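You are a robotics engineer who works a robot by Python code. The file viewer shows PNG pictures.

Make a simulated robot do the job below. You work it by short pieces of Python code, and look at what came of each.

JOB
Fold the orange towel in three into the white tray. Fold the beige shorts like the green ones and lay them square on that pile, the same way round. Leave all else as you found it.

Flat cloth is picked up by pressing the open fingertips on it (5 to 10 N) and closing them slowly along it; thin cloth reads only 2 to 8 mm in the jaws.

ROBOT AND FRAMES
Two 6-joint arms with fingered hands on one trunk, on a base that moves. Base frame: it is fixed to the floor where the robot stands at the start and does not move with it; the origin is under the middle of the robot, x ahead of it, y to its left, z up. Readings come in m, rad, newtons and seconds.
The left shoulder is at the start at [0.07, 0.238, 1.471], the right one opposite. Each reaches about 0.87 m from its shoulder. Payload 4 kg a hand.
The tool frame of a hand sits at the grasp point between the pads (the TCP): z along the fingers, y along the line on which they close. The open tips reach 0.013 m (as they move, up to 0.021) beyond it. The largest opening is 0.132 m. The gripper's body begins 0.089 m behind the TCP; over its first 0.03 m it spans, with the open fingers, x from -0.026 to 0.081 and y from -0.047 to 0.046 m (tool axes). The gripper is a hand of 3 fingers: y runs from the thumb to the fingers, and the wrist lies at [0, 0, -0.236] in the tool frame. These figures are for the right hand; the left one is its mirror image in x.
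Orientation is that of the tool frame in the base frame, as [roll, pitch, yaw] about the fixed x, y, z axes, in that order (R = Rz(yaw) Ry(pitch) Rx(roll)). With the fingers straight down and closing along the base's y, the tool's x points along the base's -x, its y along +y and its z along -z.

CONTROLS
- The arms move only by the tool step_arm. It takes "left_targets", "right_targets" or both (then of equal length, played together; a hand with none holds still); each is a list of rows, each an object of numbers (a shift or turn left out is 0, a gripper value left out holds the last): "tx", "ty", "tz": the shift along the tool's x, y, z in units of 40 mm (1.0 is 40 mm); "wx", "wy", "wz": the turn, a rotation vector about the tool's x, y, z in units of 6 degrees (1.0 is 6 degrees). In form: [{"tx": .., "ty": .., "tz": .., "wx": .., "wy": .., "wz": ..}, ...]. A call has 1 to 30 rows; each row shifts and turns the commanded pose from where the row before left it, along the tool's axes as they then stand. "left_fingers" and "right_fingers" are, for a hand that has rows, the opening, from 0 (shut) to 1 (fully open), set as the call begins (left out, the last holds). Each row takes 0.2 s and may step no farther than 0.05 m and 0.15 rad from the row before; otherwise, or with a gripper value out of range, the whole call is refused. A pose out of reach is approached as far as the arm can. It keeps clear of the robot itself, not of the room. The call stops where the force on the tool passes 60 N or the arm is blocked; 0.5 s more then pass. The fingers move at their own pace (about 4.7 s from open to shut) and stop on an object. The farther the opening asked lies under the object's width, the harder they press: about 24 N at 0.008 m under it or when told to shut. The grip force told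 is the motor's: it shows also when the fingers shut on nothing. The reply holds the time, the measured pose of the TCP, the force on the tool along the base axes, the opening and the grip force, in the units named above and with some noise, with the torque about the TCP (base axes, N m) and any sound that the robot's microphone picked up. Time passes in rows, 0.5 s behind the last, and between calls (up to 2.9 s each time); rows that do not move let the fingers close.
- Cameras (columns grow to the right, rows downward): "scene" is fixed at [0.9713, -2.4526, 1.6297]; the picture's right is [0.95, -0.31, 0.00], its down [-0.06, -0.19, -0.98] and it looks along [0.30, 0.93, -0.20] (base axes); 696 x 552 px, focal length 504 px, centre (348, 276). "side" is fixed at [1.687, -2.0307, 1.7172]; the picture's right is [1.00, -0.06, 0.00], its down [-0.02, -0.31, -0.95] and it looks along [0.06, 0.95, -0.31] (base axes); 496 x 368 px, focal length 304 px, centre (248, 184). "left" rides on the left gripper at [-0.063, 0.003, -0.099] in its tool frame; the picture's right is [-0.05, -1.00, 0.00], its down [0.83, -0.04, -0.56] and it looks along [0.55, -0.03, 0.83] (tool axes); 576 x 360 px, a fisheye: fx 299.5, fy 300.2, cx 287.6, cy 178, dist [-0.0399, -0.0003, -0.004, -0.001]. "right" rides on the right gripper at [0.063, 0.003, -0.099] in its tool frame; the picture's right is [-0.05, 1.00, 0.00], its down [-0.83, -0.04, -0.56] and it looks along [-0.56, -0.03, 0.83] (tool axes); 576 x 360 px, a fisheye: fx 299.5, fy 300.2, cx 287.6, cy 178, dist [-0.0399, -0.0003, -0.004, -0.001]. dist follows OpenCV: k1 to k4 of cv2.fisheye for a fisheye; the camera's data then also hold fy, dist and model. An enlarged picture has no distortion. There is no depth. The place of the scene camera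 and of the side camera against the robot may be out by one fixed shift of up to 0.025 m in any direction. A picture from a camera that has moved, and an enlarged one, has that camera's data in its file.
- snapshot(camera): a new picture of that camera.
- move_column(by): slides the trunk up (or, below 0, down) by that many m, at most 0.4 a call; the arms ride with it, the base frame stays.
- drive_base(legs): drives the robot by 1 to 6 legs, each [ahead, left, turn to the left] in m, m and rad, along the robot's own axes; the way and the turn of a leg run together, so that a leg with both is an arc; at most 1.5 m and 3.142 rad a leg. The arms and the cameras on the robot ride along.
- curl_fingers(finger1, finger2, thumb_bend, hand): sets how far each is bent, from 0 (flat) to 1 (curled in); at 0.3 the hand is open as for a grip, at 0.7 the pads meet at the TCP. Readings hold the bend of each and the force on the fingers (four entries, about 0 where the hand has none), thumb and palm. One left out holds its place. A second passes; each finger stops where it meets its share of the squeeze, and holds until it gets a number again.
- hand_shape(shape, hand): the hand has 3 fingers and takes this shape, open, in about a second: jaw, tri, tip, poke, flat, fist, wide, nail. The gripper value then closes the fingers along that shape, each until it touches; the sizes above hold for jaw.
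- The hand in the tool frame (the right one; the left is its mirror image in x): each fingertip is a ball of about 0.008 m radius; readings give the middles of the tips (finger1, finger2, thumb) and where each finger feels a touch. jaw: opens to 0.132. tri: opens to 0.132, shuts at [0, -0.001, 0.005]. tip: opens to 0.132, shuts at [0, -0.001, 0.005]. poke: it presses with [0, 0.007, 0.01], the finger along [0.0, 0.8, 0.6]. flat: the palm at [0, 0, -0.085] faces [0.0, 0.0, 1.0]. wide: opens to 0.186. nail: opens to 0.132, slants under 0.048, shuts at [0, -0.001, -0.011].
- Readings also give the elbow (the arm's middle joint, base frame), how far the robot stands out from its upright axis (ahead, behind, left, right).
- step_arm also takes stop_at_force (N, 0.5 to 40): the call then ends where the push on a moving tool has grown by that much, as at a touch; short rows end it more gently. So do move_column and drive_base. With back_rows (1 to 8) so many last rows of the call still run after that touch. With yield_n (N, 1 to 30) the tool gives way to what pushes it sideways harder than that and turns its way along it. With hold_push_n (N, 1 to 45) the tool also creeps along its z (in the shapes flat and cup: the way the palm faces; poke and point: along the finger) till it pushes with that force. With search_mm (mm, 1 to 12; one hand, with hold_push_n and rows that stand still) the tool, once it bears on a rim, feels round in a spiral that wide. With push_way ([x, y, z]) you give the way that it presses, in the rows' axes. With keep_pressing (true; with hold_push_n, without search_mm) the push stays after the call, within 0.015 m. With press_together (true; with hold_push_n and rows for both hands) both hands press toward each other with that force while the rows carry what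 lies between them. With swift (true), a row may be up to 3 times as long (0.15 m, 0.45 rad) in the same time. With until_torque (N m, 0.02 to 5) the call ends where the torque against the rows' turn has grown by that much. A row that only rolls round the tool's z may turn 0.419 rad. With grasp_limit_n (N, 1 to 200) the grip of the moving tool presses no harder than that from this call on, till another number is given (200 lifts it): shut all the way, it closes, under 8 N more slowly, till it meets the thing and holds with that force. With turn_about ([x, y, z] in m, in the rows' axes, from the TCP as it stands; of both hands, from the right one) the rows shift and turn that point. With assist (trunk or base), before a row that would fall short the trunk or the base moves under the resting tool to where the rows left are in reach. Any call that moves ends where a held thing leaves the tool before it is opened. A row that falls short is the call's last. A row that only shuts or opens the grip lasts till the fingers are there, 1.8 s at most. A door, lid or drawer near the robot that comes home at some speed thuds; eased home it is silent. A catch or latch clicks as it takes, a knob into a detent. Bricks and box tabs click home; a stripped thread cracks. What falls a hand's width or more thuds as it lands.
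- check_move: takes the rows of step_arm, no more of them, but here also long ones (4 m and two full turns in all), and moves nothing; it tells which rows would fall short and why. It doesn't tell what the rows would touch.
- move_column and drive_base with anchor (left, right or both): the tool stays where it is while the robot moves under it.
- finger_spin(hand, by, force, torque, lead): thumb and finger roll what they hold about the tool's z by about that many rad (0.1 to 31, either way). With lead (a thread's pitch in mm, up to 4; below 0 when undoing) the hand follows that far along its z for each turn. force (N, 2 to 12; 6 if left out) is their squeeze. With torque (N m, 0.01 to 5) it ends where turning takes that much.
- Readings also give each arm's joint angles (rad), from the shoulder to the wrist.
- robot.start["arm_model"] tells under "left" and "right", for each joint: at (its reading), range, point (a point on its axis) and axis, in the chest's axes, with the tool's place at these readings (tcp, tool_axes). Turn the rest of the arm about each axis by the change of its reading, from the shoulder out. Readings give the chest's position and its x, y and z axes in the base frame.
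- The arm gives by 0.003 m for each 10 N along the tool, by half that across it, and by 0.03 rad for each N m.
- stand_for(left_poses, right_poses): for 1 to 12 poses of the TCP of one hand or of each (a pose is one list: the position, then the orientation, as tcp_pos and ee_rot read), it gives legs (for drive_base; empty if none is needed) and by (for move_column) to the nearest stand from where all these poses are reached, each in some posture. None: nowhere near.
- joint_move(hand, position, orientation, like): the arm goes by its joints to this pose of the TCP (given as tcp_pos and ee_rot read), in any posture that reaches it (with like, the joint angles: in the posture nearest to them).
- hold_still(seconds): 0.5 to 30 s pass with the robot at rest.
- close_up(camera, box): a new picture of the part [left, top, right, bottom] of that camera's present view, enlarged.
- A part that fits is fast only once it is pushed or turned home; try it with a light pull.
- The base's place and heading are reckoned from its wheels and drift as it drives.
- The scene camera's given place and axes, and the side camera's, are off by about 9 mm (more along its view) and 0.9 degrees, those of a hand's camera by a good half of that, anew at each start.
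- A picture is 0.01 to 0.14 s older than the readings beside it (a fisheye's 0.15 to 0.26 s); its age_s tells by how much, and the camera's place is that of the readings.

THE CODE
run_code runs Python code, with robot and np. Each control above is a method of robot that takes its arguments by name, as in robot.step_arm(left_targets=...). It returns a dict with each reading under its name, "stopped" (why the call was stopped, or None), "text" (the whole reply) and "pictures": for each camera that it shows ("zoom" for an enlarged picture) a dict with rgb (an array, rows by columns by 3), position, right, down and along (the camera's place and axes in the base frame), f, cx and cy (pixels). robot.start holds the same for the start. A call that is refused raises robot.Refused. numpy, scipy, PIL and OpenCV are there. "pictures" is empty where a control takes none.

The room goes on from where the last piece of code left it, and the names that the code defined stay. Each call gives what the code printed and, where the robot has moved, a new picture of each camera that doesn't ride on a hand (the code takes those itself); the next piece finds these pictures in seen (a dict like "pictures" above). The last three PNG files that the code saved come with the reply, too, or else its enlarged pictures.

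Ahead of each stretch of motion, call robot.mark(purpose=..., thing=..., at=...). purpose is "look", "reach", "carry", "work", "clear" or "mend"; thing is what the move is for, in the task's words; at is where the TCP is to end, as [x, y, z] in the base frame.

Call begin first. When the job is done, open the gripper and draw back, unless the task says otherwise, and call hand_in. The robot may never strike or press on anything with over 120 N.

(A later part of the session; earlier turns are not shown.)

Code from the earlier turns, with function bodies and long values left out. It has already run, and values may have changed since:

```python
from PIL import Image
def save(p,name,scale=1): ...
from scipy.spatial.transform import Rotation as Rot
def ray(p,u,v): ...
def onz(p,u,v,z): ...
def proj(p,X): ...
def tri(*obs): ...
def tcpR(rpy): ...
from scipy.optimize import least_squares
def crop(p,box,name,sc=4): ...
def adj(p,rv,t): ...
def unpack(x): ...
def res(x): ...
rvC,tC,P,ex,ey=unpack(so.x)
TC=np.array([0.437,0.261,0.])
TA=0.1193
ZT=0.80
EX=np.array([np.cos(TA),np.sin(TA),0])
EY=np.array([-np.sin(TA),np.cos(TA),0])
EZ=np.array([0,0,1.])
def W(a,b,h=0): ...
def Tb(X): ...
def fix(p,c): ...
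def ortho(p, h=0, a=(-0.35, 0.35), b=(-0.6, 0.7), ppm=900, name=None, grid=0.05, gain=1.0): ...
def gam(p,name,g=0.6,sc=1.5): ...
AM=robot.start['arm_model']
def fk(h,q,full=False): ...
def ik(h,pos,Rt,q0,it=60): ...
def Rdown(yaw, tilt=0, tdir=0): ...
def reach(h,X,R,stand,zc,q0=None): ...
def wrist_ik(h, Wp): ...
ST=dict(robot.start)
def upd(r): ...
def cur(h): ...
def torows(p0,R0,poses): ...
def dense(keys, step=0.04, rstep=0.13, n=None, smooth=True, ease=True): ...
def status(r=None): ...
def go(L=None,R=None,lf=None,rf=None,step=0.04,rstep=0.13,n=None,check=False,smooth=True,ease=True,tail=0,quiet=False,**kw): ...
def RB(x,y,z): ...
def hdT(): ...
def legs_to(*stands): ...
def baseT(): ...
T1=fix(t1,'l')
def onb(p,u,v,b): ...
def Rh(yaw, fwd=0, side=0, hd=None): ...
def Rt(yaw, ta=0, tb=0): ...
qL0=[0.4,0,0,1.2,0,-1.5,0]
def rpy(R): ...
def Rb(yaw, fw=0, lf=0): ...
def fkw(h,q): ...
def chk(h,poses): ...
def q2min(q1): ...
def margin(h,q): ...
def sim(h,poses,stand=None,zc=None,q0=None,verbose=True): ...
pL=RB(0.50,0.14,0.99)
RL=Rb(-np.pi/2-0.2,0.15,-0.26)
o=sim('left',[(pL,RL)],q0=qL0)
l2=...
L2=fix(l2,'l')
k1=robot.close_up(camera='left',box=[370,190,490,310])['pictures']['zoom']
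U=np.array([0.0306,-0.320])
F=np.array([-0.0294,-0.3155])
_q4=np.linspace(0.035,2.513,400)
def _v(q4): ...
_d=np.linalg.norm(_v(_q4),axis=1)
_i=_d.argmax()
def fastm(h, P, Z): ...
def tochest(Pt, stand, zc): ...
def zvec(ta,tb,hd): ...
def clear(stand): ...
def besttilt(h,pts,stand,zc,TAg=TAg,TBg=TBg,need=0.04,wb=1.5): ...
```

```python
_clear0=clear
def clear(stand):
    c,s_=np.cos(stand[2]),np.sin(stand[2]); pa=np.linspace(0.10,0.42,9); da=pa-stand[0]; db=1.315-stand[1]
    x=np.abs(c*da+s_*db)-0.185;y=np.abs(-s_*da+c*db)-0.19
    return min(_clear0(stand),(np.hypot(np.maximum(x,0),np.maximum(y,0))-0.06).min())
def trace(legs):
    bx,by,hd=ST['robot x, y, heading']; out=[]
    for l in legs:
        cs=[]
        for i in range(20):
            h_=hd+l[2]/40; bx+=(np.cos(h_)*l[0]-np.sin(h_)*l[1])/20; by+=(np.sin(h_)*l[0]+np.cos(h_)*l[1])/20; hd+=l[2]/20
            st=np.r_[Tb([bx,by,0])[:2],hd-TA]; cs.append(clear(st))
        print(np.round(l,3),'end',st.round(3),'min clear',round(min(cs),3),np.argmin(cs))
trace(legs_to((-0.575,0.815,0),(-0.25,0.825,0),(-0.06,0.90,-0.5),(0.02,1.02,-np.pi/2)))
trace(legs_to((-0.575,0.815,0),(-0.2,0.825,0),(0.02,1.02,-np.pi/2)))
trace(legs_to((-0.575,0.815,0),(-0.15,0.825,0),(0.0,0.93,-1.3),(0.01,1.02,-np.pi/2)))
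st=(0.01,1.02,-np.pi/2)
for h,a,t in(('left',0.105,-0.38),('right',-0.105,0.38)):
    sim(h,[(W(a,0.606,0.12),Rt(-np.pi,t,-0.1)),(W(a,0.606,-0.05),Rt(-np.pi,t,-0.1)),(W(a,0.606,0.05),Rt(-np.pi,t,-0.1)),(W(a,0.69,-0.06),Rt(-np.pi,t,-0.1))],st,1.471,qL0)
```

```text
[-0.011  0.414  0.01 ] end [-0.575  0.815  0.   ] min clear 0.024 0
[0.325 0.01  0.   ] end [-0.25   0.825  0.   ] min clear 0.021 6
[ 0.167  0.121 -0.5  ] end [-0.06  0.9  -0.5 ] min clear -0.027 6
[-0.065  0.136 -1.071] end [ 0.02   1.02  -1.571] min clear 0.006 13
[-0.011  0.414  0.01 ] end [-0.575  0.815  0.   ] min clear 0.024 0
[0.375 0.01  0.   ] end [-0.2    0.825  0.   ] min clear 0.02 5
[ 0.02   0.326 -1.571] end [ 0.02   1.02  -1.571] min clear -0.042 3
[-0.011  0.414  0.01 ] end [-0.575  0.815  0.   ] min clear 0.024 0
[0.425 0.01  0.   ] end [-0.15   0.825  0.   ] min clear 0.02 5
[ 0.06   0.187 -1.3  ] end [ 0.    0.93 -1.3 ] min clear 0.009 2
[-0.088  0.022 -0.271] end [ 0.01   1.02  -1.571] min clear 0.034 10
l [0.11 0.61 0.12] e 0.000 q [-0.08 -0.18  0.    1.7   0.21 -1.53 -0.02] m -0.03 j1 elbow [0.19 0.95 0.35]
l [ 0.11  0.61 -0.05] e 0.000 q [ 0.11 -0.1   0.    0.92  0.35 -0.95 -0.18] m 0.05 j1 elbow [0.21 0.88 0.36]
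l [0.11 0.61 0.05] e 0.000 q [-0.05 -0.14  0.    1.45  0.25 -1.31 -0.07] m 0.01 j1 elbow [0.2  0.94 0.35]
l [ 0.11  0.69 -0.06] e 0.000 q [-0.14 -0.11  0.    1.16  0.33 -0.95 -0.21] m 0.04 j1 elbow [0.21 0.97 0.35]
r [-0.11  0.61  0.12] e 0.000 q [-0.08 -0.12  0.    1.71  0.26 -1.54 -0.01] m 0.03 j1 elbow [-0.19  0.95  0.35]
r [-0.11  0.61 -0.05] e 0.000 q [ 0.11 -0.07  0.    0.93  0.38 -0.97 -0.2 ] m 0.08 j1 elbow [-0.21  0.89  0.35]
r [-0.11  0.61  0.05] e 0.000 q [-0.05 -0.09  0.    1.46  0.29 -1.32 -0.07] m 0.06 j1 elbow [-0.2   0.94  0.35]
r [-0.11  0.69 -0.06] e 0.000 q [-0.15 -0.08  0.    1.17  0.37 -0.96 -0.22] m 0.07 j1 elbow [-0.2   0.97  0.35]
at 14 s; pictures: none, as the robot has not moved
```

```python
robot.mark(purpose='reach',thing='orange towel',at=[float(v) for v in W(0,0.606,0.12)])
Lp=[(RB(0.46,0.125,0.95),Rb(-np.pi/2,0.1,-0.40))]; Rp=[(RB(0.46,-0.125,0.95),Rb(-np.pi/2,0.1,0.40))]
r=go(Lp,Rp,check=True)
if 'fall short' not in r['text']:
    Rp=[(RB(0.48,-0.125,0.98),Rb(-np.pi/2,0.1,0.40))]; Lp=[(RB(0.48,0.125,0.98),Rb(-np.pi/2,0.1,-0.40))]
    go(Lp,Rp,lf=0.38,rf=0.38)
    r=upd(robot.drive_base(legs=legs_to((-0.58,0.82,0)))); status(); print(baseT())
    l3=robot.snapshot(camera='left')['pictures']['left']; save(l3,'a.png',2)
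    r3=robot.snapshot(camera='right')['pictures']['right']; save(r3,'b.png',2)
    z=robot.close_up(camera='scene',box=[0,220,100,320])['pictures']['zoom']; gam(z,'c.png',0.7,1.5); zf=z
    print(ST['left_fingertips'],ST['right_fingertips'])
```

```text
5 rows: every row is in reach
left fingertips at the last pose, as now bent (base frame): [[0.345, 0.763, 0.957], [0.343, 0.785, 0.948], [0.197, 0.755, 0.939]]
right fingertips at the last pose, as now bent (base frame): [[0.37, 0.539, 0.958], [0.373, 0.517, 0.948], [0.224, 0.514, 0.939]]
left err [-0.7  0.1 -0.3] rot 0.005
right err [-0.4  1.8  0.1] rot 0.006
l T [-0.0852  0.5216  0.1797] F [-0.3  0.3  0.1] w 0.0502 g 0.0 q [ 0.13 -0.06  0.    1.66  0.35 -1.68  0.05]
r T [-0.0874  0.2732  0.1801] F [-0.2  0.   0.3] w 0.0502 g 0.1 q [ 0.12 -0.08  0.    1.67  0.32 -1.68  0.06]
base [-0.1726, 0.5921, 0.109] chest z 1.471 stopped None t 16.0
l T [-0.1042  0.9503  0.1798] F [0.  0.  0.4] w 0.0505 g 0.1 q [ 0.13 -0.06  0.    1.66  0.35 -1.68  0.05]
r T [-0.1031  0.7016  0.1808] F [0.  0.2 0.3] w 0.0505 g 0.1 q [ 0.12 -0.08  0.    1.68  0.32 -1.68  0.06]
base [-0.239, 1.0039, 0.129] chest z 1.471 stopped None t 19.1
[-0.5828  0.8181  0.0097]
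[[-0.0115, 0.0324, 0.0053], [0.0115, 0.0335, 0.0052], [0.0, -0.0335, 0.0039]] [[0.012, 0.0328, 0.0049], [-0.0128, 0.0328, 0.0043], [-0.0003, -0.0343, 0.0038]]
at 19 s; pictures: scene, side, a.png, b.png, c.png
```

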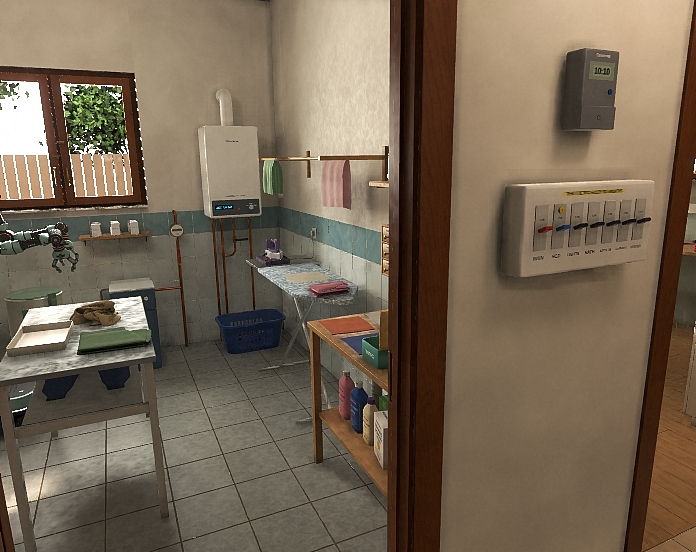

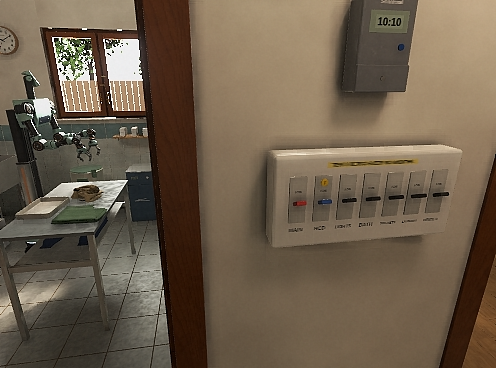

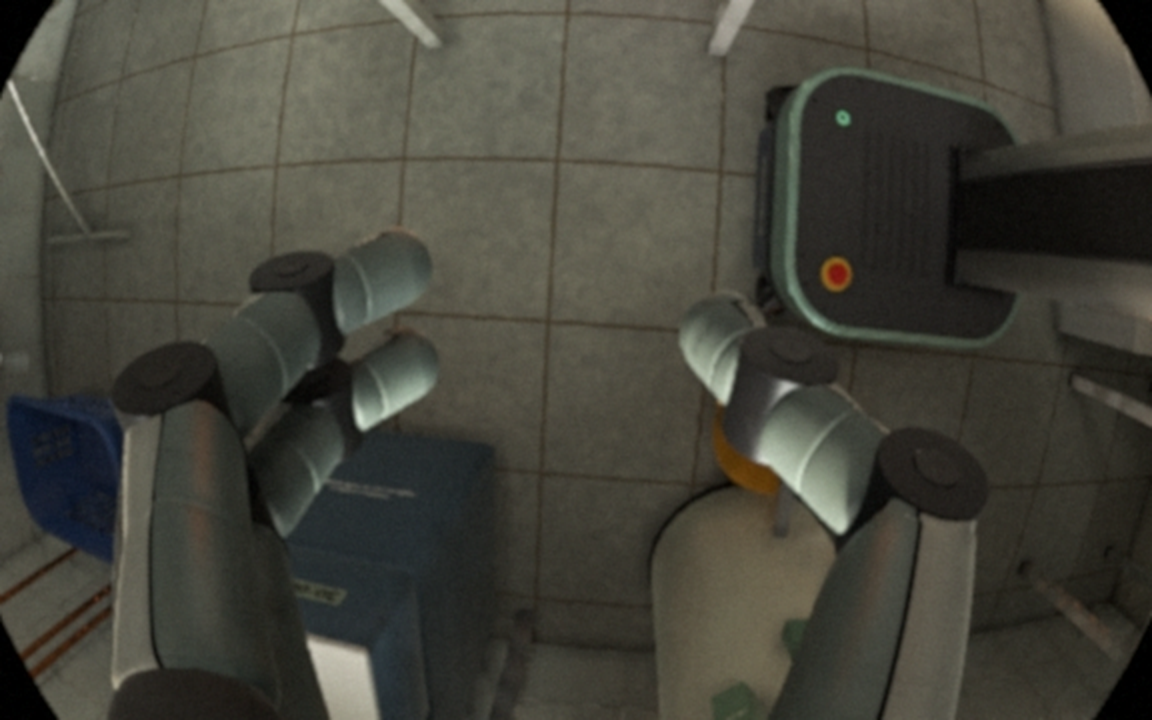

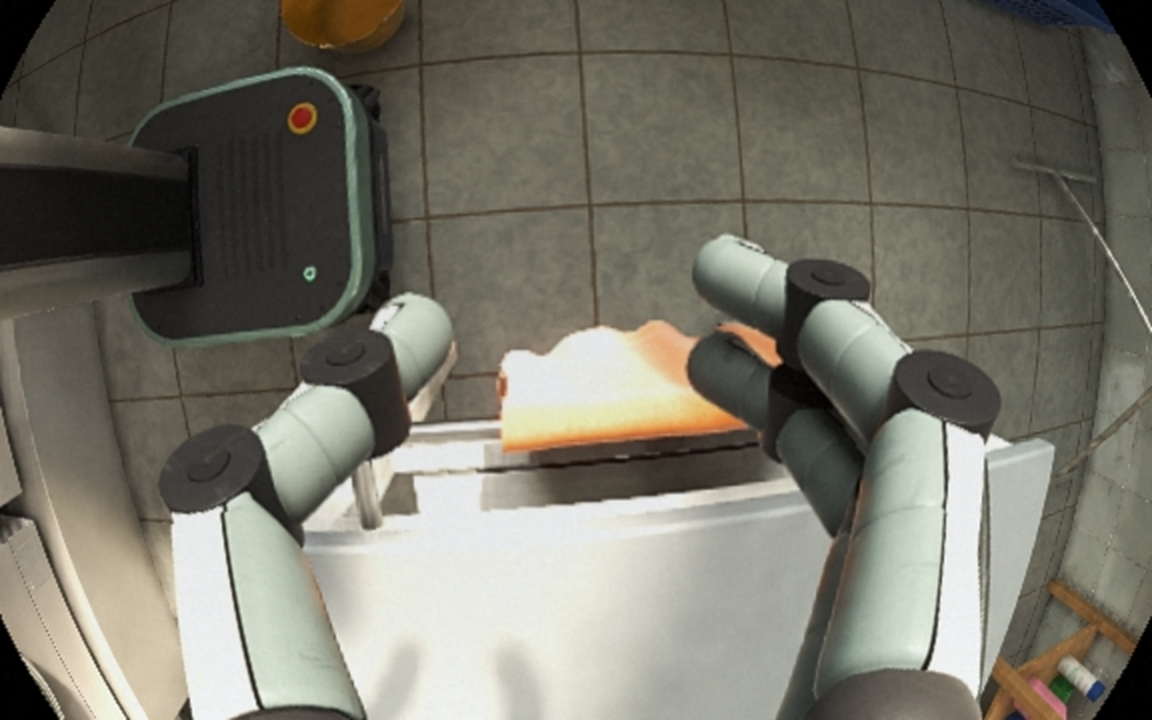

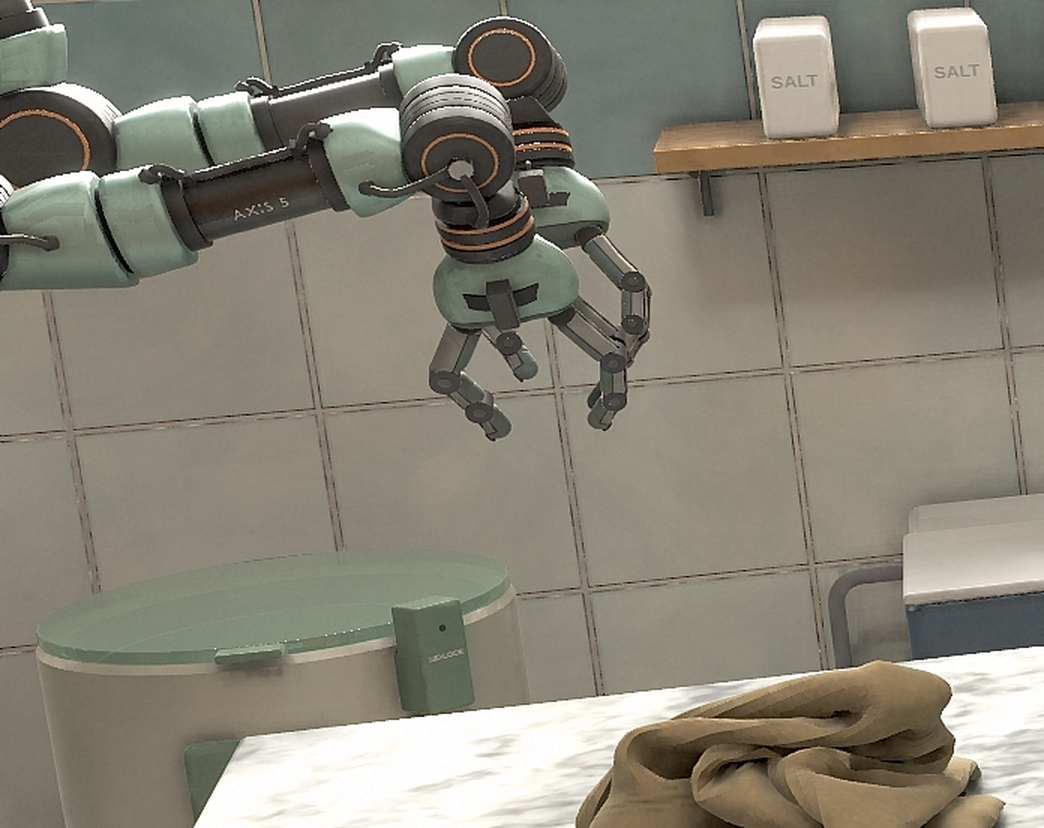

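```python
# camera corrections held in the tool frame from here on
R0={h:tcpR(robot.start[h+'_ee_rot']) for h in('left','right')}
CC={'left':(R0['left'].T@rvC['l'],R0['left'].T@tC['l']),'right':(R0['right'].T@rvC['r'],R0['right'].T@tC['r'])}
def fixh(p,h):
    R=cur(h)[1]; return adj(p,R@CC[h][0],R@CC[h][1])
def snap(h,name=None,sc=2):
    p=robot.snapshot(camera=h)['pictures'][h]
    if name: save(p,name,sc)
    return fixh(p,h)
def zoom(h,box,name=None,g=0.85,sc=1.5):
    p=robot.close_up(camera=h,box=box)['pictures']['zoom']
    if name: gam(p,name,g,sc)
    return fixh(p,h) if h in('left','right') else fix(p,{'scene':'sc','side':'sd'}[h])
L3=fixh(l3,'left');R3=fixh(r3,'right')
A=ortho(L3,-0.8,a=(-0.9,0.4),b=(0.4,1.4),ppm=600,grid=0.1,gain=1.5);B=ortho(R3,-0.8,a=(-0.9,0.4),b=(0.4,1.4),ppm=600,grid=0.1,gain=1.3)
Image.fromarray(np.hstack([A,B])).save('a.png')
print('table edge',[Tb(onz(R3,u/2,v/2,0.8)).round(3) for u,v in[(500,535),(750,502),(1053,447)]])
print('base top',[Tb(onz(R3,u/2,v/2,0.24)).round(3) for u,v in[(290,68),(290,336),(365,200)]],[Tb(onz(L3,u/2,v/2,0.24)).round(3) for u,v in[(860,70),(860,340),(778,200)]])
p,R=cur('right')
def ontool(P,u,v,x):
    o,d=ray(P,u,v); o=R.T@(o-p); d=R.T@d; return (o+d*(x-o[0])/d[0]).round(4)
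Rr=r3
print('finger1 mid',ontool(Rr,945/2,385/2,0.021),'distal',ontool(Rr,826/2,277/2,0.021),'thumb mid',ontool(Rr,210/2,462/2,0.011),'distal',ontool(Rr,345/2,352/2,0.011), 'tip',ontool(Rr,728/2,268/2,0.012),ontool(Rr,418/2,328/2,0.0))
```

```text
table edge [array([-0.137,  0.562,  0.   ]), array([0.01 , 0.566, 0.   ]), array([0.297, 0.557, 0.   ])]
base top [array([-0.463,  1.038, -0.56 ]), array([-0.486,  0.617, -0.56 ]), array([-0.343,  0.807, -0.56 ])] [array([-0.47 ,  0.614, -0.56 ]), array([-0.494,  1.034, -0.56 ]), array([-0.34 ,  0.842, -0.56 ])]
finger1 mid [ 0.021   0.0499 -0.0461] distal [ 0.021   0.0435 -0.0153] thumb mid [ 0.011  -0.0536 -0.0446] distal [ 0.011  -0.0391 -0.0159] tip [0.012  0.032  0.0071] [ 0.     -0.0333  0.0097]
at 19 s; pictures: a.png
```

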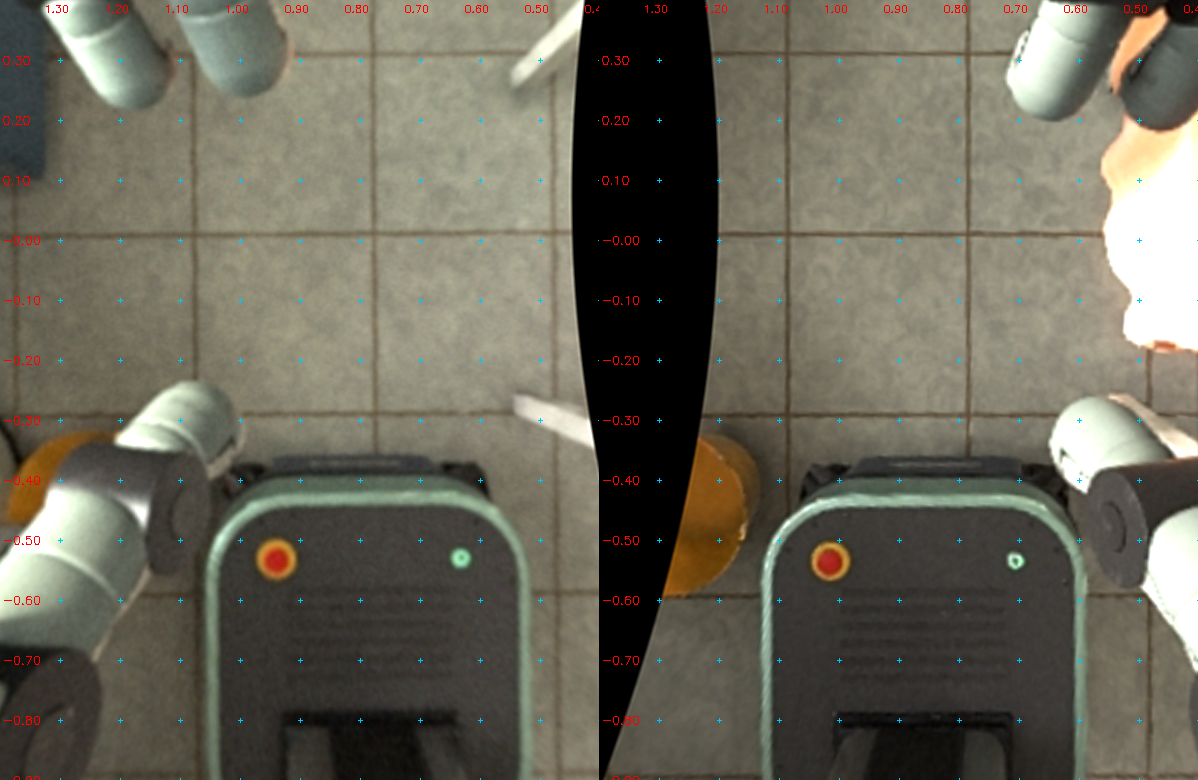

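```python
lg=legs_to((-0.08,0.845,0),(-0.01,0.92,-0.7),(0.0,1.035,-np.pi/2)); trace(lg)
robot.mark(purpose='reach',thing='orange towel',at=[float(v) for v in W(0,0.56,0.18)])
r=upd(robot.drive_base(legs=lg)); status(); print(baseT())
L4=snap('left','a.png'); R4=snap('right','b.png')
```

```text
[ 0.503  0.024 -0.01 ] end [-0.08   0.845 -0.   ] min clear 0.012 14
[ 0.041  0.096 -0.7  ] end [-0.01  0.92 -0.7 ] min clear 0.046 2
[-0.103  0.059 -0.871] end [ 0.     1.035 -1.571] min clear 0.004 13
l T [0.1306 0.5588 0.1795] F [-0.1  0.3  0.1] w 0.0505 g 0.0 q [ 0.13 -0.06  0.    1.66  0.35 -1.68  0.05]
r T [-0.1182  0.5568  0.1803] F [0.2 0.1 0.2] w 0.0505 g 0.1 q [ 0.12 -0.08  0.    1.67  0.32 -1.68  0.06]
base [0.3128, 1.2915, -1.442] chest z 1.471 stopped None t 26.5
[-7.0000e-04  1.0380e+00 -1.5613e+00]
at 27 s; pictures: scene, side, a.png, b.png
```

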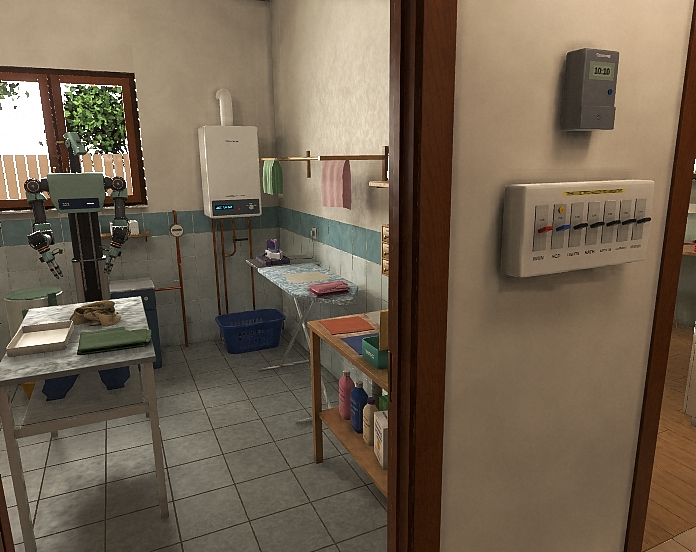

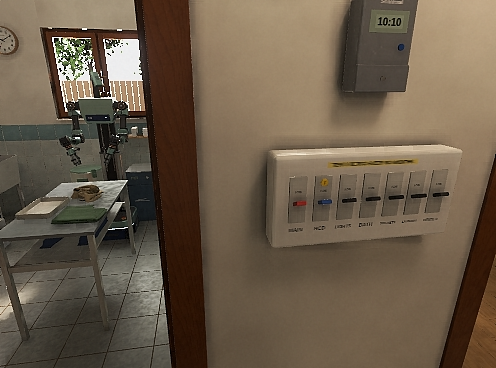

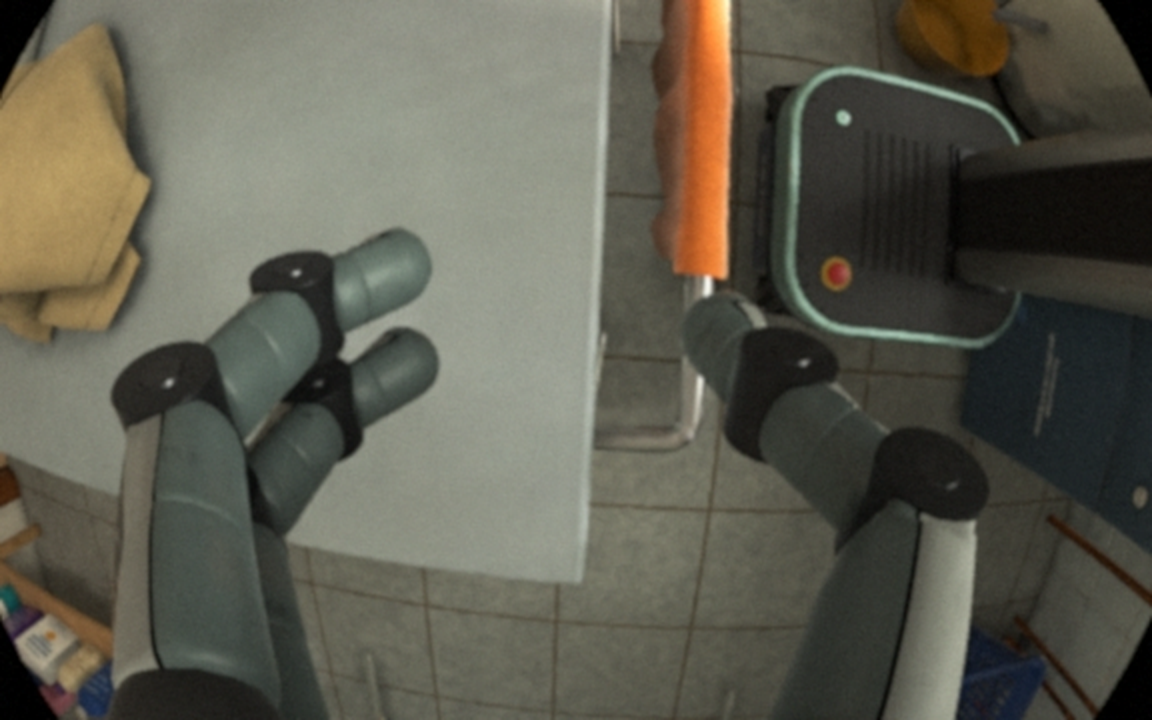

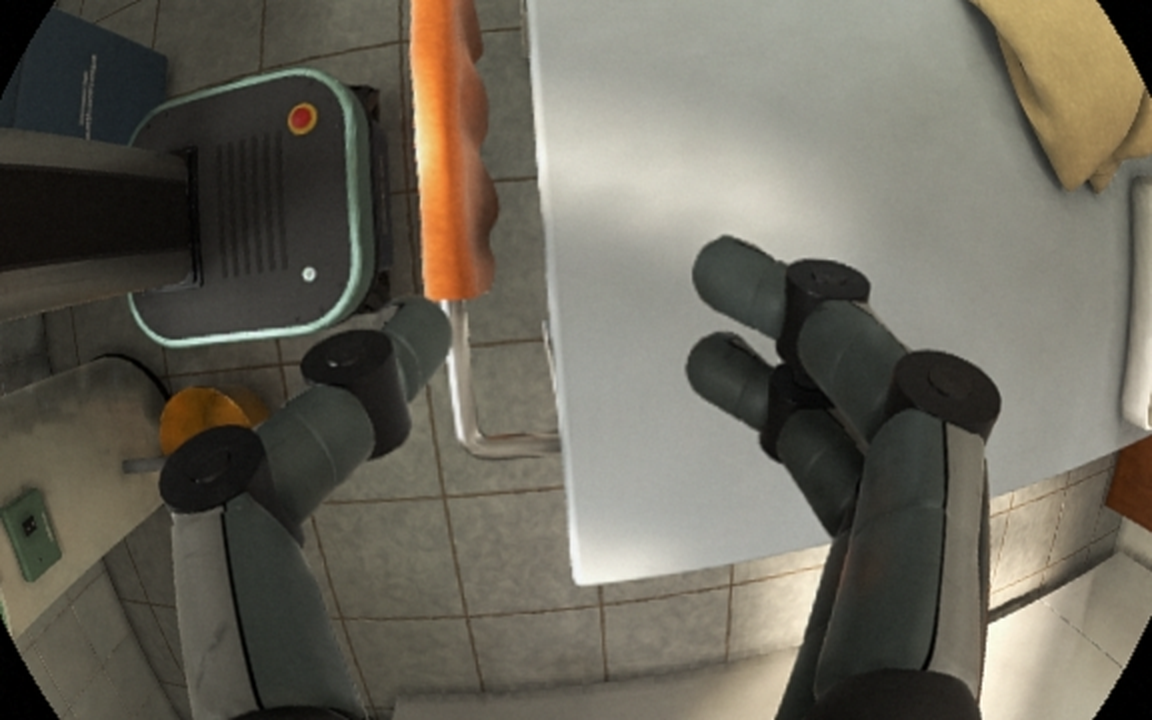

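```python
def setT(c,a):
    global TC,TA,EX,EY
    TC=np.array([c[0],c[1],0.]);TA=a;EX=np.array([np.cos(a),np.sin(a),0]);EY=np.array([-np.sin(a),np.cos(a),0])
def reloc(obs,sc=2,apply=True):
    X=[(onz(p,u/sc,v/sc,ZT),e) for p,u,v,e in obs]
    def f(x):
        ex=np.array([np.cos(x[2]),np.sin(x[2])]);ey=np.array([-ex[1],ex[0]]);o=[]
        for P_,e in X:
            d=P_[:2]-x[:2]
            for c in e: o.append({'L':d@ey-0.55,'R':d@ey+0.55,'N':d@ex+0.3,'F':d@ex-0.3}[c])
        return np.r_[o,(x[:2]-TC[:2])*0.03,(x[2]-TA)*0.03]
    so=least_squares(f,[TC[0],TC[1],TA]); print('shift',(so.x-[TC[0],TC[1],TA]).round(4),'res mm',(so.fun[:-3]*1000).round(1))
    if apply: setT(so.x[:2],so.x[2])
reloc([(L4,582,583,'LF'),(L4,611,10,'L'),(L4,602,260,'L'),(L4,300,543,'F'),(L4,100,490,'F'),(R4,576,585,'LN'),(R4,527,10,'L'),(R4,545,260,'L'),(R4,820,547,'N'),(R4,1100,456,'N')])
print(baseT())
for h_ in(-0.04,-0.045,-0.05):
    z=ZT+h_
    print(h_,'L rail',Tb(onz(L4,699/2,285/2,z)).round(4),'bend',Tb(onz(L4,630/2,438/2,z)).round(4),'cloth',Tb(onz(L4,675/2,273/2,z)).round(4),Tb(onz(L4,727/2,276/2,z)).round(4))
    print(h_,'R rail',Tb(onz(R4,454/2,310/2,z)).round(4),'bend',Tb(onz(R4,520/2,445/2,z)).round(4),'cloth',Tb(onz(R4,424/2,298/2,z)).round(4),Tb(onz(R4,478/2,297/2,z)).round(4))
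zl=zoom('left',[290,0,410,240],'a.png'); zr=zoom('right',[170,0,290,240],'b.png')
zs=zoom('left',[0,0,140,200],'c.png')
```

```text
shift [0.0122 0.0095 0.0226] res mm [-0.5 -3.3 -0.6  0.4 -3.7 -2.3  0.1  4.3 -0.2  0.7  2.   3.1]
[ 0.0094  1.0301 -1.5839]
-0.04 L rail [ 0.1292  0.6043 -0.04  ] bend [ 0.2201  0.5713 -0.04  ] cloth [ 0.1234  0.5903 -0.04  ] [ 0.123   0.6199 -0.04  ]
-0.04 R rail [-0.1323  0.6046 -0.04  ] bend [-0.2173  0.5746 -0.04  ] cloth [-0.1235  0.6215 -0.04  ] [-0.1262  0.5899 -0.04  ]
-0.045 L rail [ 0.1294  0.605  -0.045 ] bend [ 0.2217  0.5714 -0.045 ] cloth [ 0.1236  0.5908 -0.045 ] [ 0.1232  0.6209 -0.045 ]
-0.045 R rail [-0.1328  0.6053 -0.045 ] bend [-0.219   0.5749 -0.045 ] cloth [-0.1239  0.6224 -0.045 ] [-0.1266  0.5903 -0.045 ]
-0.05 L rail [ 0.1297  0.6056 -0.05  ] bend [ 0.2234  0.5716 -0.05  ] cloth [ 0.1238  0.5913 -0.05  ] [ 0.1233  0.6218 -0.05  ]
-0.05 R rail [-0.1333  0.6059 -0.05  ] bend [-0.2207  0.5751 -0.05  ] cloth [-0.1243  0.6233 -0.05  ] [-0.127   0.5908 -0.05  ]
at 27 s; pictures: a.png, b.png, c.png
```

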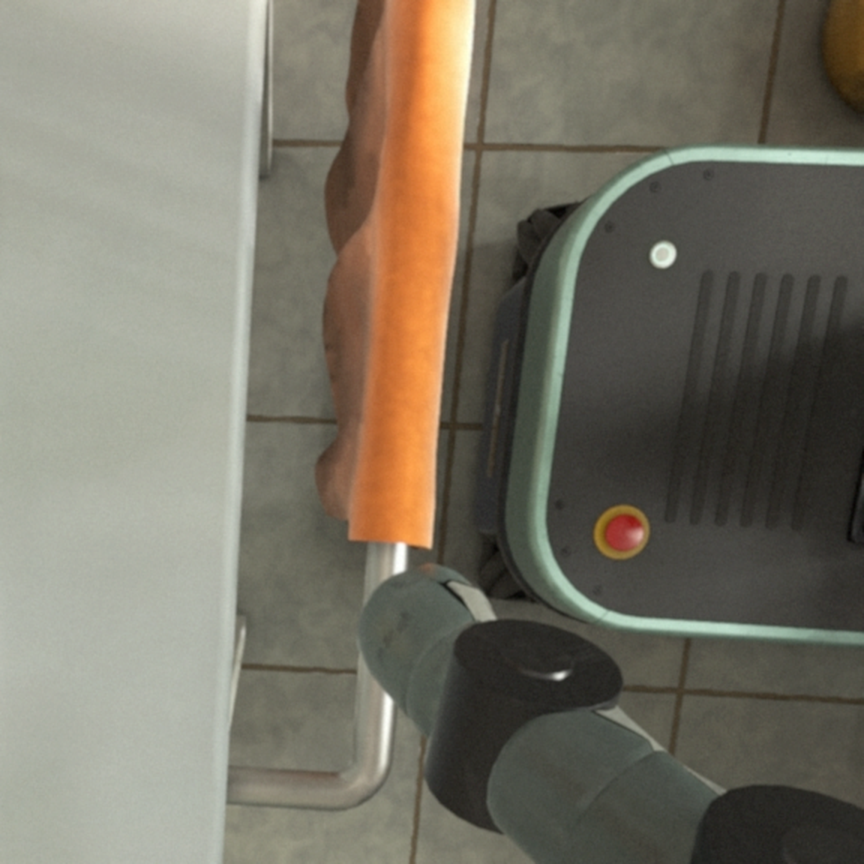

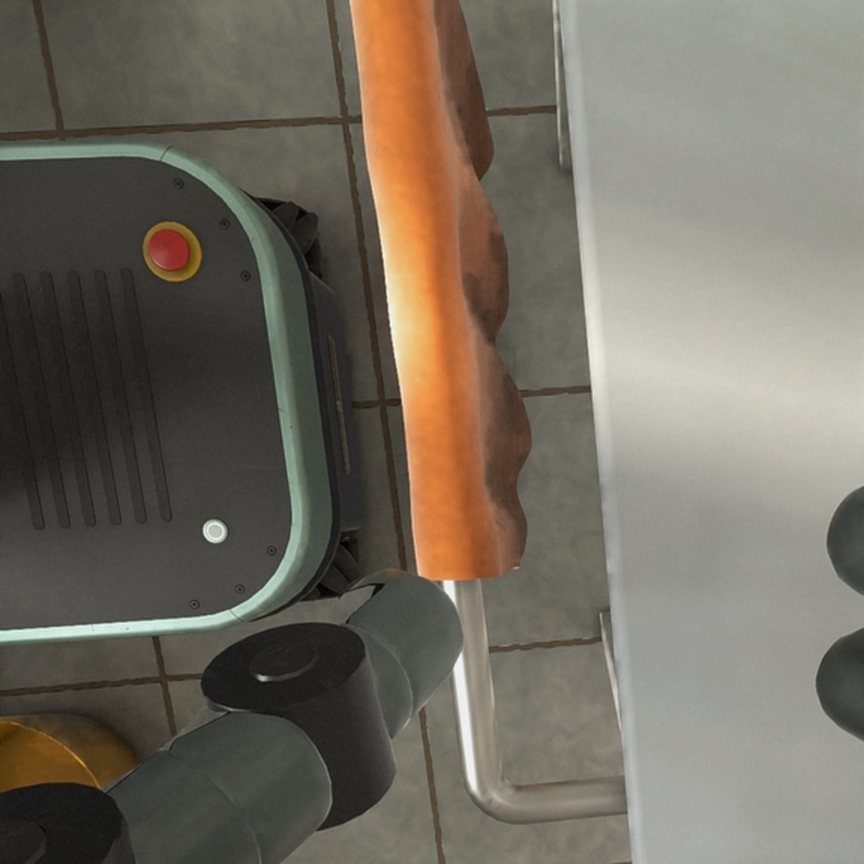

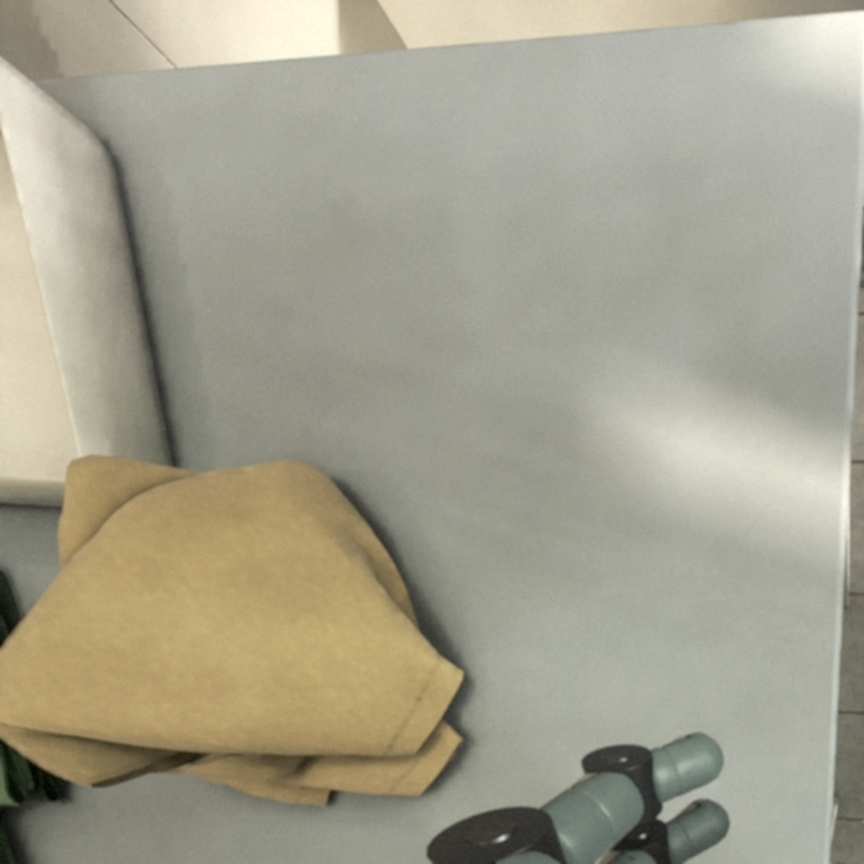

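```python
RLr=Rt(-np.pi,-0.36,-0.17); RRr=Rt(-np.pi,0.36,-0.17)
BR,HR=0.605,-0.045
def tipat(X,R,dz=0.005): return X-R[:,2]*dz
gL=tipat(W(0.100,BR,HR),RLr); gR=tipat(W(-0.101,BR,HR),RRr)
up=0.06*EZ+0.010*EY
Lp=[(gL+up,RLr),(gL+0.4*up,RLr)]; Rp=[(gR+up,RRr),(gR+0.4*up,RRr)]
r=go(Lp+[(gL,RLr)],Rp+[(gR,RRr)],check=True)
if 'fall short' not in r['text']:
    robot.mark(purpose='reach',thing='orange towel',at=[float(v) for v in gL])
    go(Lp,Rp,lf=0.33,rf=0.33,step=0.03,quiet=True)
    go([(gL,RLr)],[(gR,RRr)],step=0.008,stop_at_force=5)
    snap('left','a.png');snap('right','b.png')
```

```text
7 rows: every row is in reach
left fingertips at the last pose, as now bent (base frame): [[0.456, 0.85, 0.765], [0.479, 0.852, 0.757], [0.457, 0.917, 0.751]]
right fingertips at the last pose, as now bent (base frame): [[0.278, 0.825, 0.765], [0.256, 0.821, 0.756], [0.259, 0.889, 0.75]]
left err [-0.3 -0.3  0.1] rot 0.002
right err [0.  0.1 0.4] rot 0.008
l T [ 0.1014  0.6056 -0.0403] F [-0.1 -0.1  0.2] w 0.0432 g 0.1 q [ 0.06 -0.11  0.    1.01  0.31 -0.91 -0.17]
r T [-0.1027  0.606  -0.04  ] F [0.1 0.  0.1] w 0.0429 g 0.0 q [ 0.07 -0.09  0.    1.    0.33 -0.94 -0.2 ]
base [0.3127, 1.2915, -1.442] chest z 1.471 stopped None t 30.9
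at 31 s; pictures: scene, side, a.png, b.png
```

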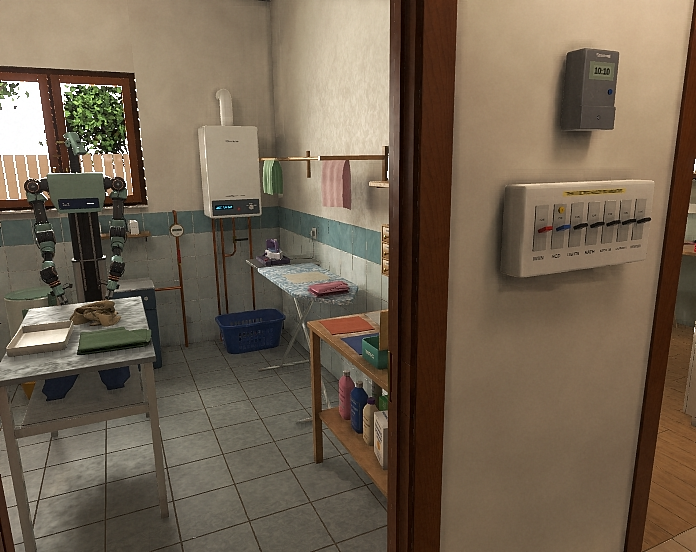

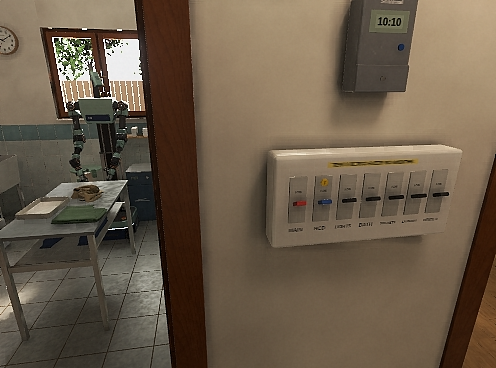

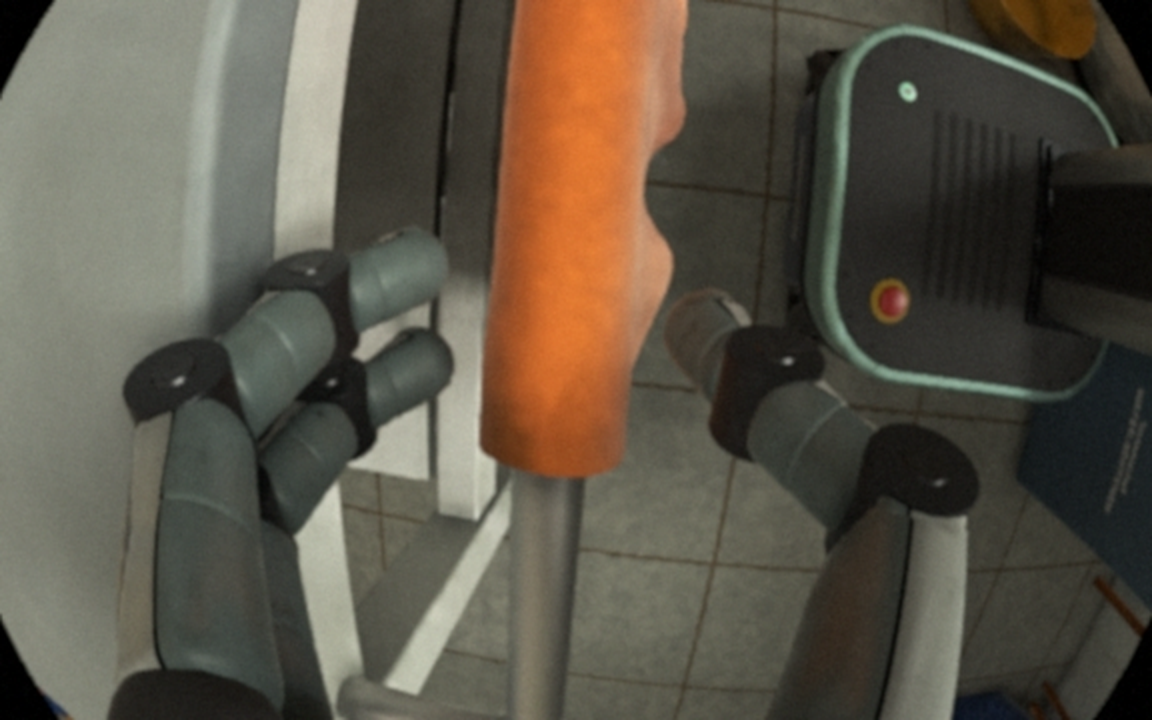

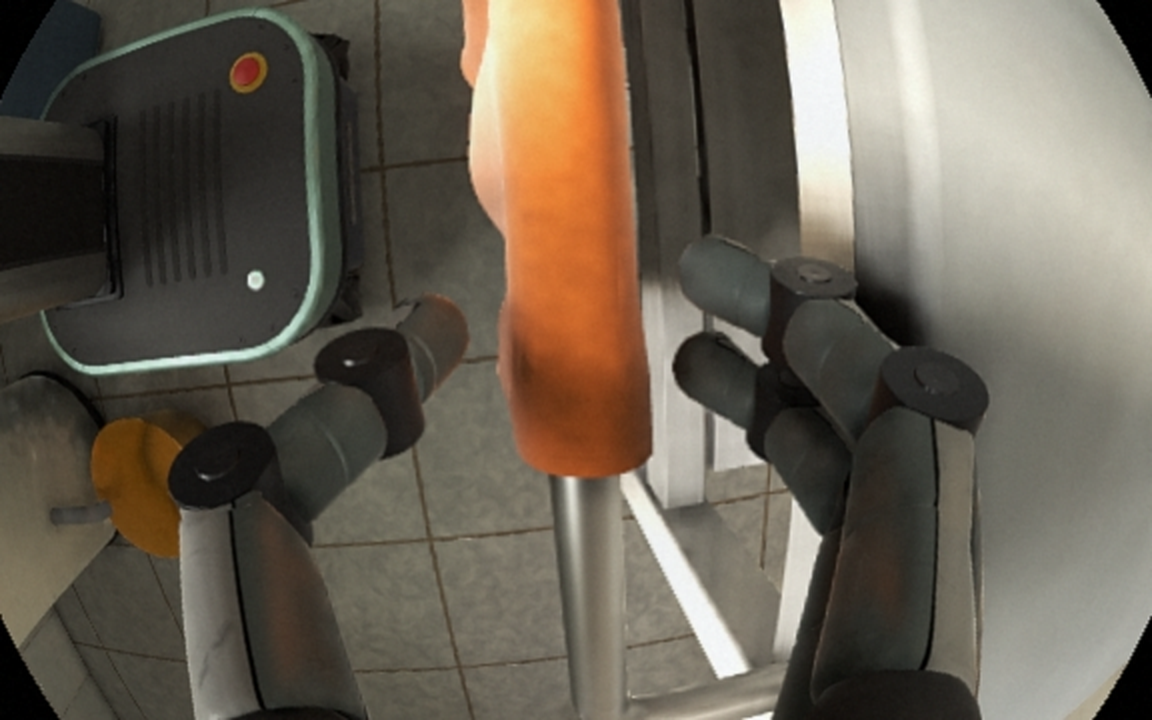

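```python
L5=snap('left');R5=snap('right')
print('edge R',Tb(tri((R4,424/2,298/2),(R5,516/2,452/2))[0]).round(4),'edge L',Tb(tri((L4,727/2,276/2),(L5,624/2,458/2))[0]).round(4))
print('L bend',Tb(tri((L4,630/2,438/2),(L5,420/2,705/2))[0]).round(4))
def hold(n,**kw):
    a={}
    for h in kw.pop('hands',('left','right')): a[h+'_targets']=[{'tx':0.}]*n
    return upd(robot.step_arm(**a,**kw))
robot.mark(purpose='work',thing='orange towel',at=[float(v) for v in gL+0.022*EZ])
r=hold(7,left_fingers=0,right_fingers=0,grasp_limit_n=8); status(); print(ST['left_finger forces'],ST['right_finger forces'],ST['left_fingertips'],ST['right_fingertips'])
snap('left','a.png');snap('right','b.png')
```

```text
edge R [-0.1229  0.6201 -0.0318] edge L [ 0.123   0.6201 -0.0394]
L bend [ 0.2216  0.5698 -0.0483]
l T [ 0.1016  0.6037 -0.0401] F [ 0.1 -3.6  0.4] w 0.0142 g 8.5 q [ 0.06 -0.11  0.    1.01  0.31 -0.91 -0.17]
r T [-0.1029  0.6056 -0.0397] F [ 0.4 -2.1  1.3] w 0.0159 g 8.7 q [ 0.07 -0.09  0.    1.01  0.33 -0.94 -0.2 ]
base [0.3127, 1.2915, -1.442] chest z 1.471 stopped None t 34.1
[0.1, 0.0, 0.0, 0.0, 0.0, 0.0] [0.1, 0.1, 0.0, 0.0, 0.1, 0.0] [[-0.011, 0.0153, 0.0063], [0.012, 0.0125, 0.0059], [-0.0003, -0.0201, 0.0043]] [[0.0123, 0.0178, 0.0055], [-0.0126, 0.0163, 0.0058], [0.0005, -0.0173, 0.0039]]
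at 34 s; pictures: scene, side, a.png, b.png
```

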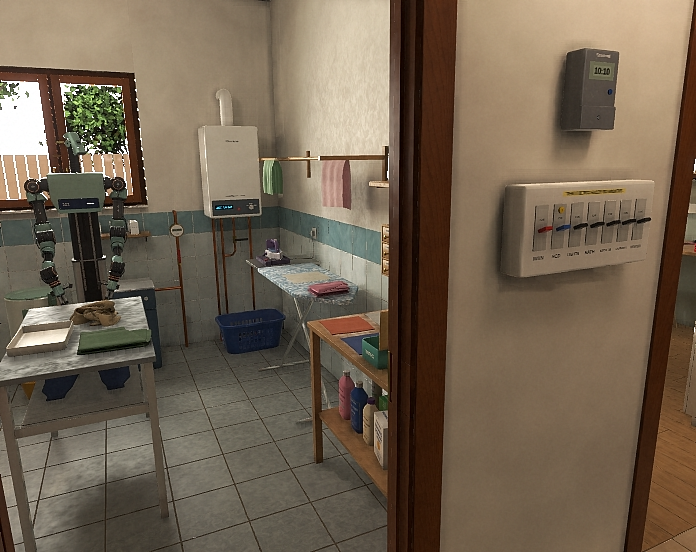

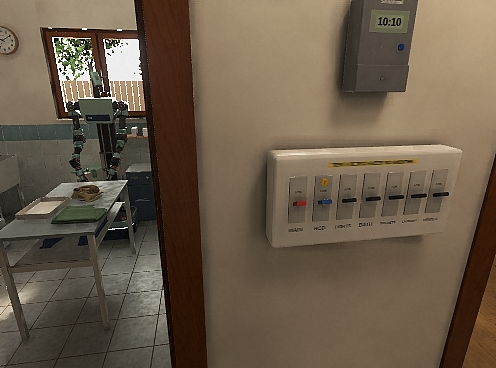

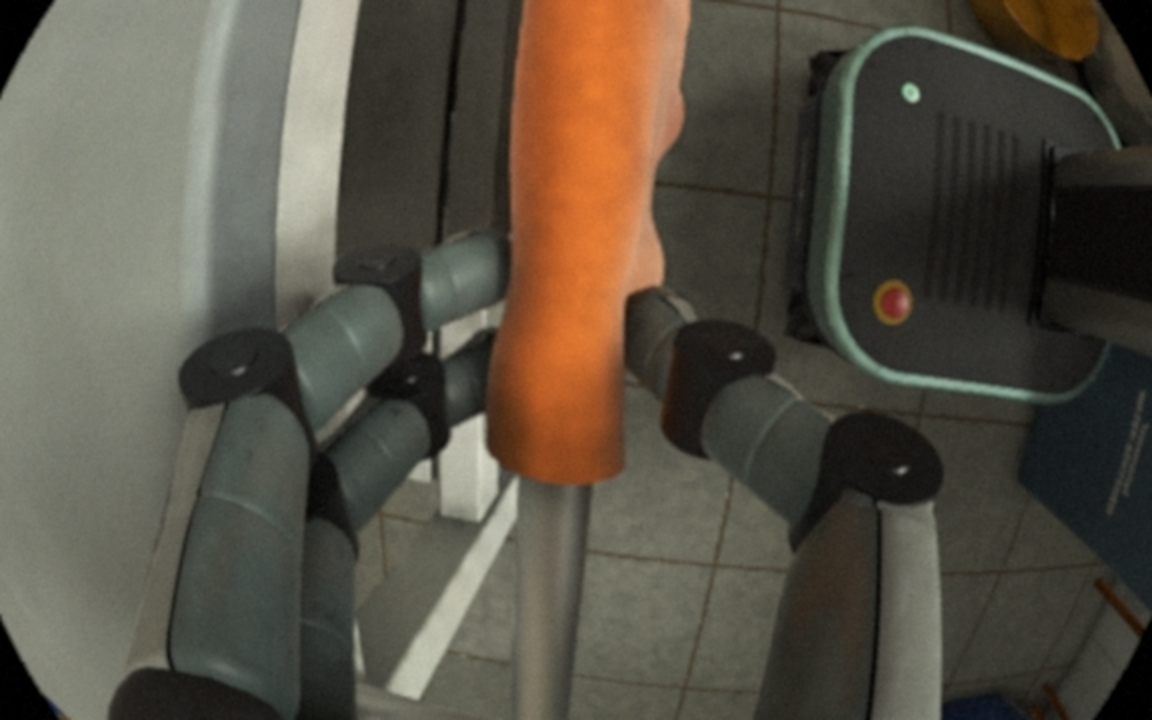

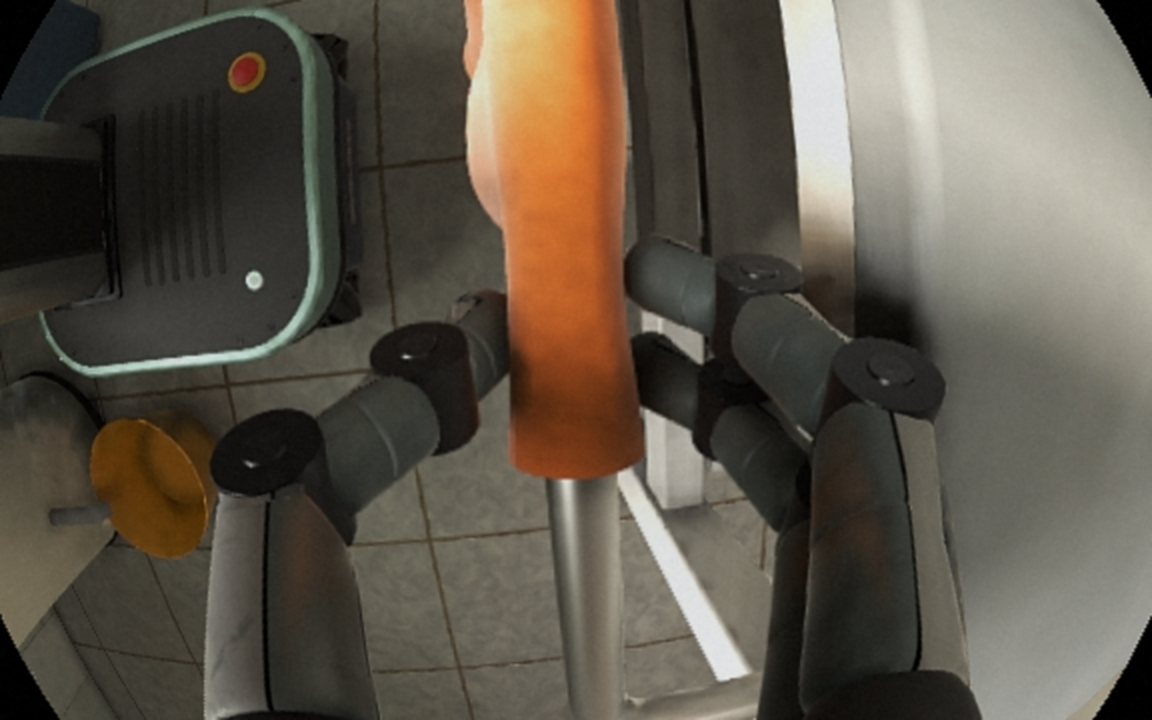

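```python
d=0.022*EZ-0.001*EY
r=go([(cur('left')[0]+d,RLr)],[(cur('right')[0]+d,RRr)],n=15,ease=False,tail=3,lf=0,rf=0,grasp_limit_n=8); print(r['text'][:300])
snap('left','a.png');snap('right','b.png')
```

```text
left err [-0.   1.1  0. ] rot 0.003
right err [ 0.6  0.2 -0.7] rot 0.006
l T [ 0.1017  0.6038 -0.0181] F [ 0.6 -1.4  1.8] w 0.0093 g 7.5 q [ 0.02 -0.12  0.    1.14  0.28 -1.   -0.13]
r T [-0.1023  0.6047 -0.0184] F [-0.1  0.2  1. ] w 0.0119 g 7.9 q [ 0.03 -0.1   0.    1.13  0.31 -1.01 -0.17]
base [0.3128, 1.2914, -1.442] chest z 1.471 stopped None t 37.8
clock: 37.8
left_tcp_pos: [0.4645, 0.8826, 0.7819]
left_ee_rot: [2.965, 0.356, 0.112]
left_ft_force: [0.6, -1.4, 1.8]
left_mean force: [0.3, -1.38, 2.1]
left_ft_torque: [-0.02, -0.02, -0.02]
left_width: 0.0093
left_grip_force: 7.5
left_shape: jaw
left_bend: [0.71, 0.7, 0.65]
left_finger forces: [0.0
at 38 s; pictures: scene, side, a.png, b.png
```

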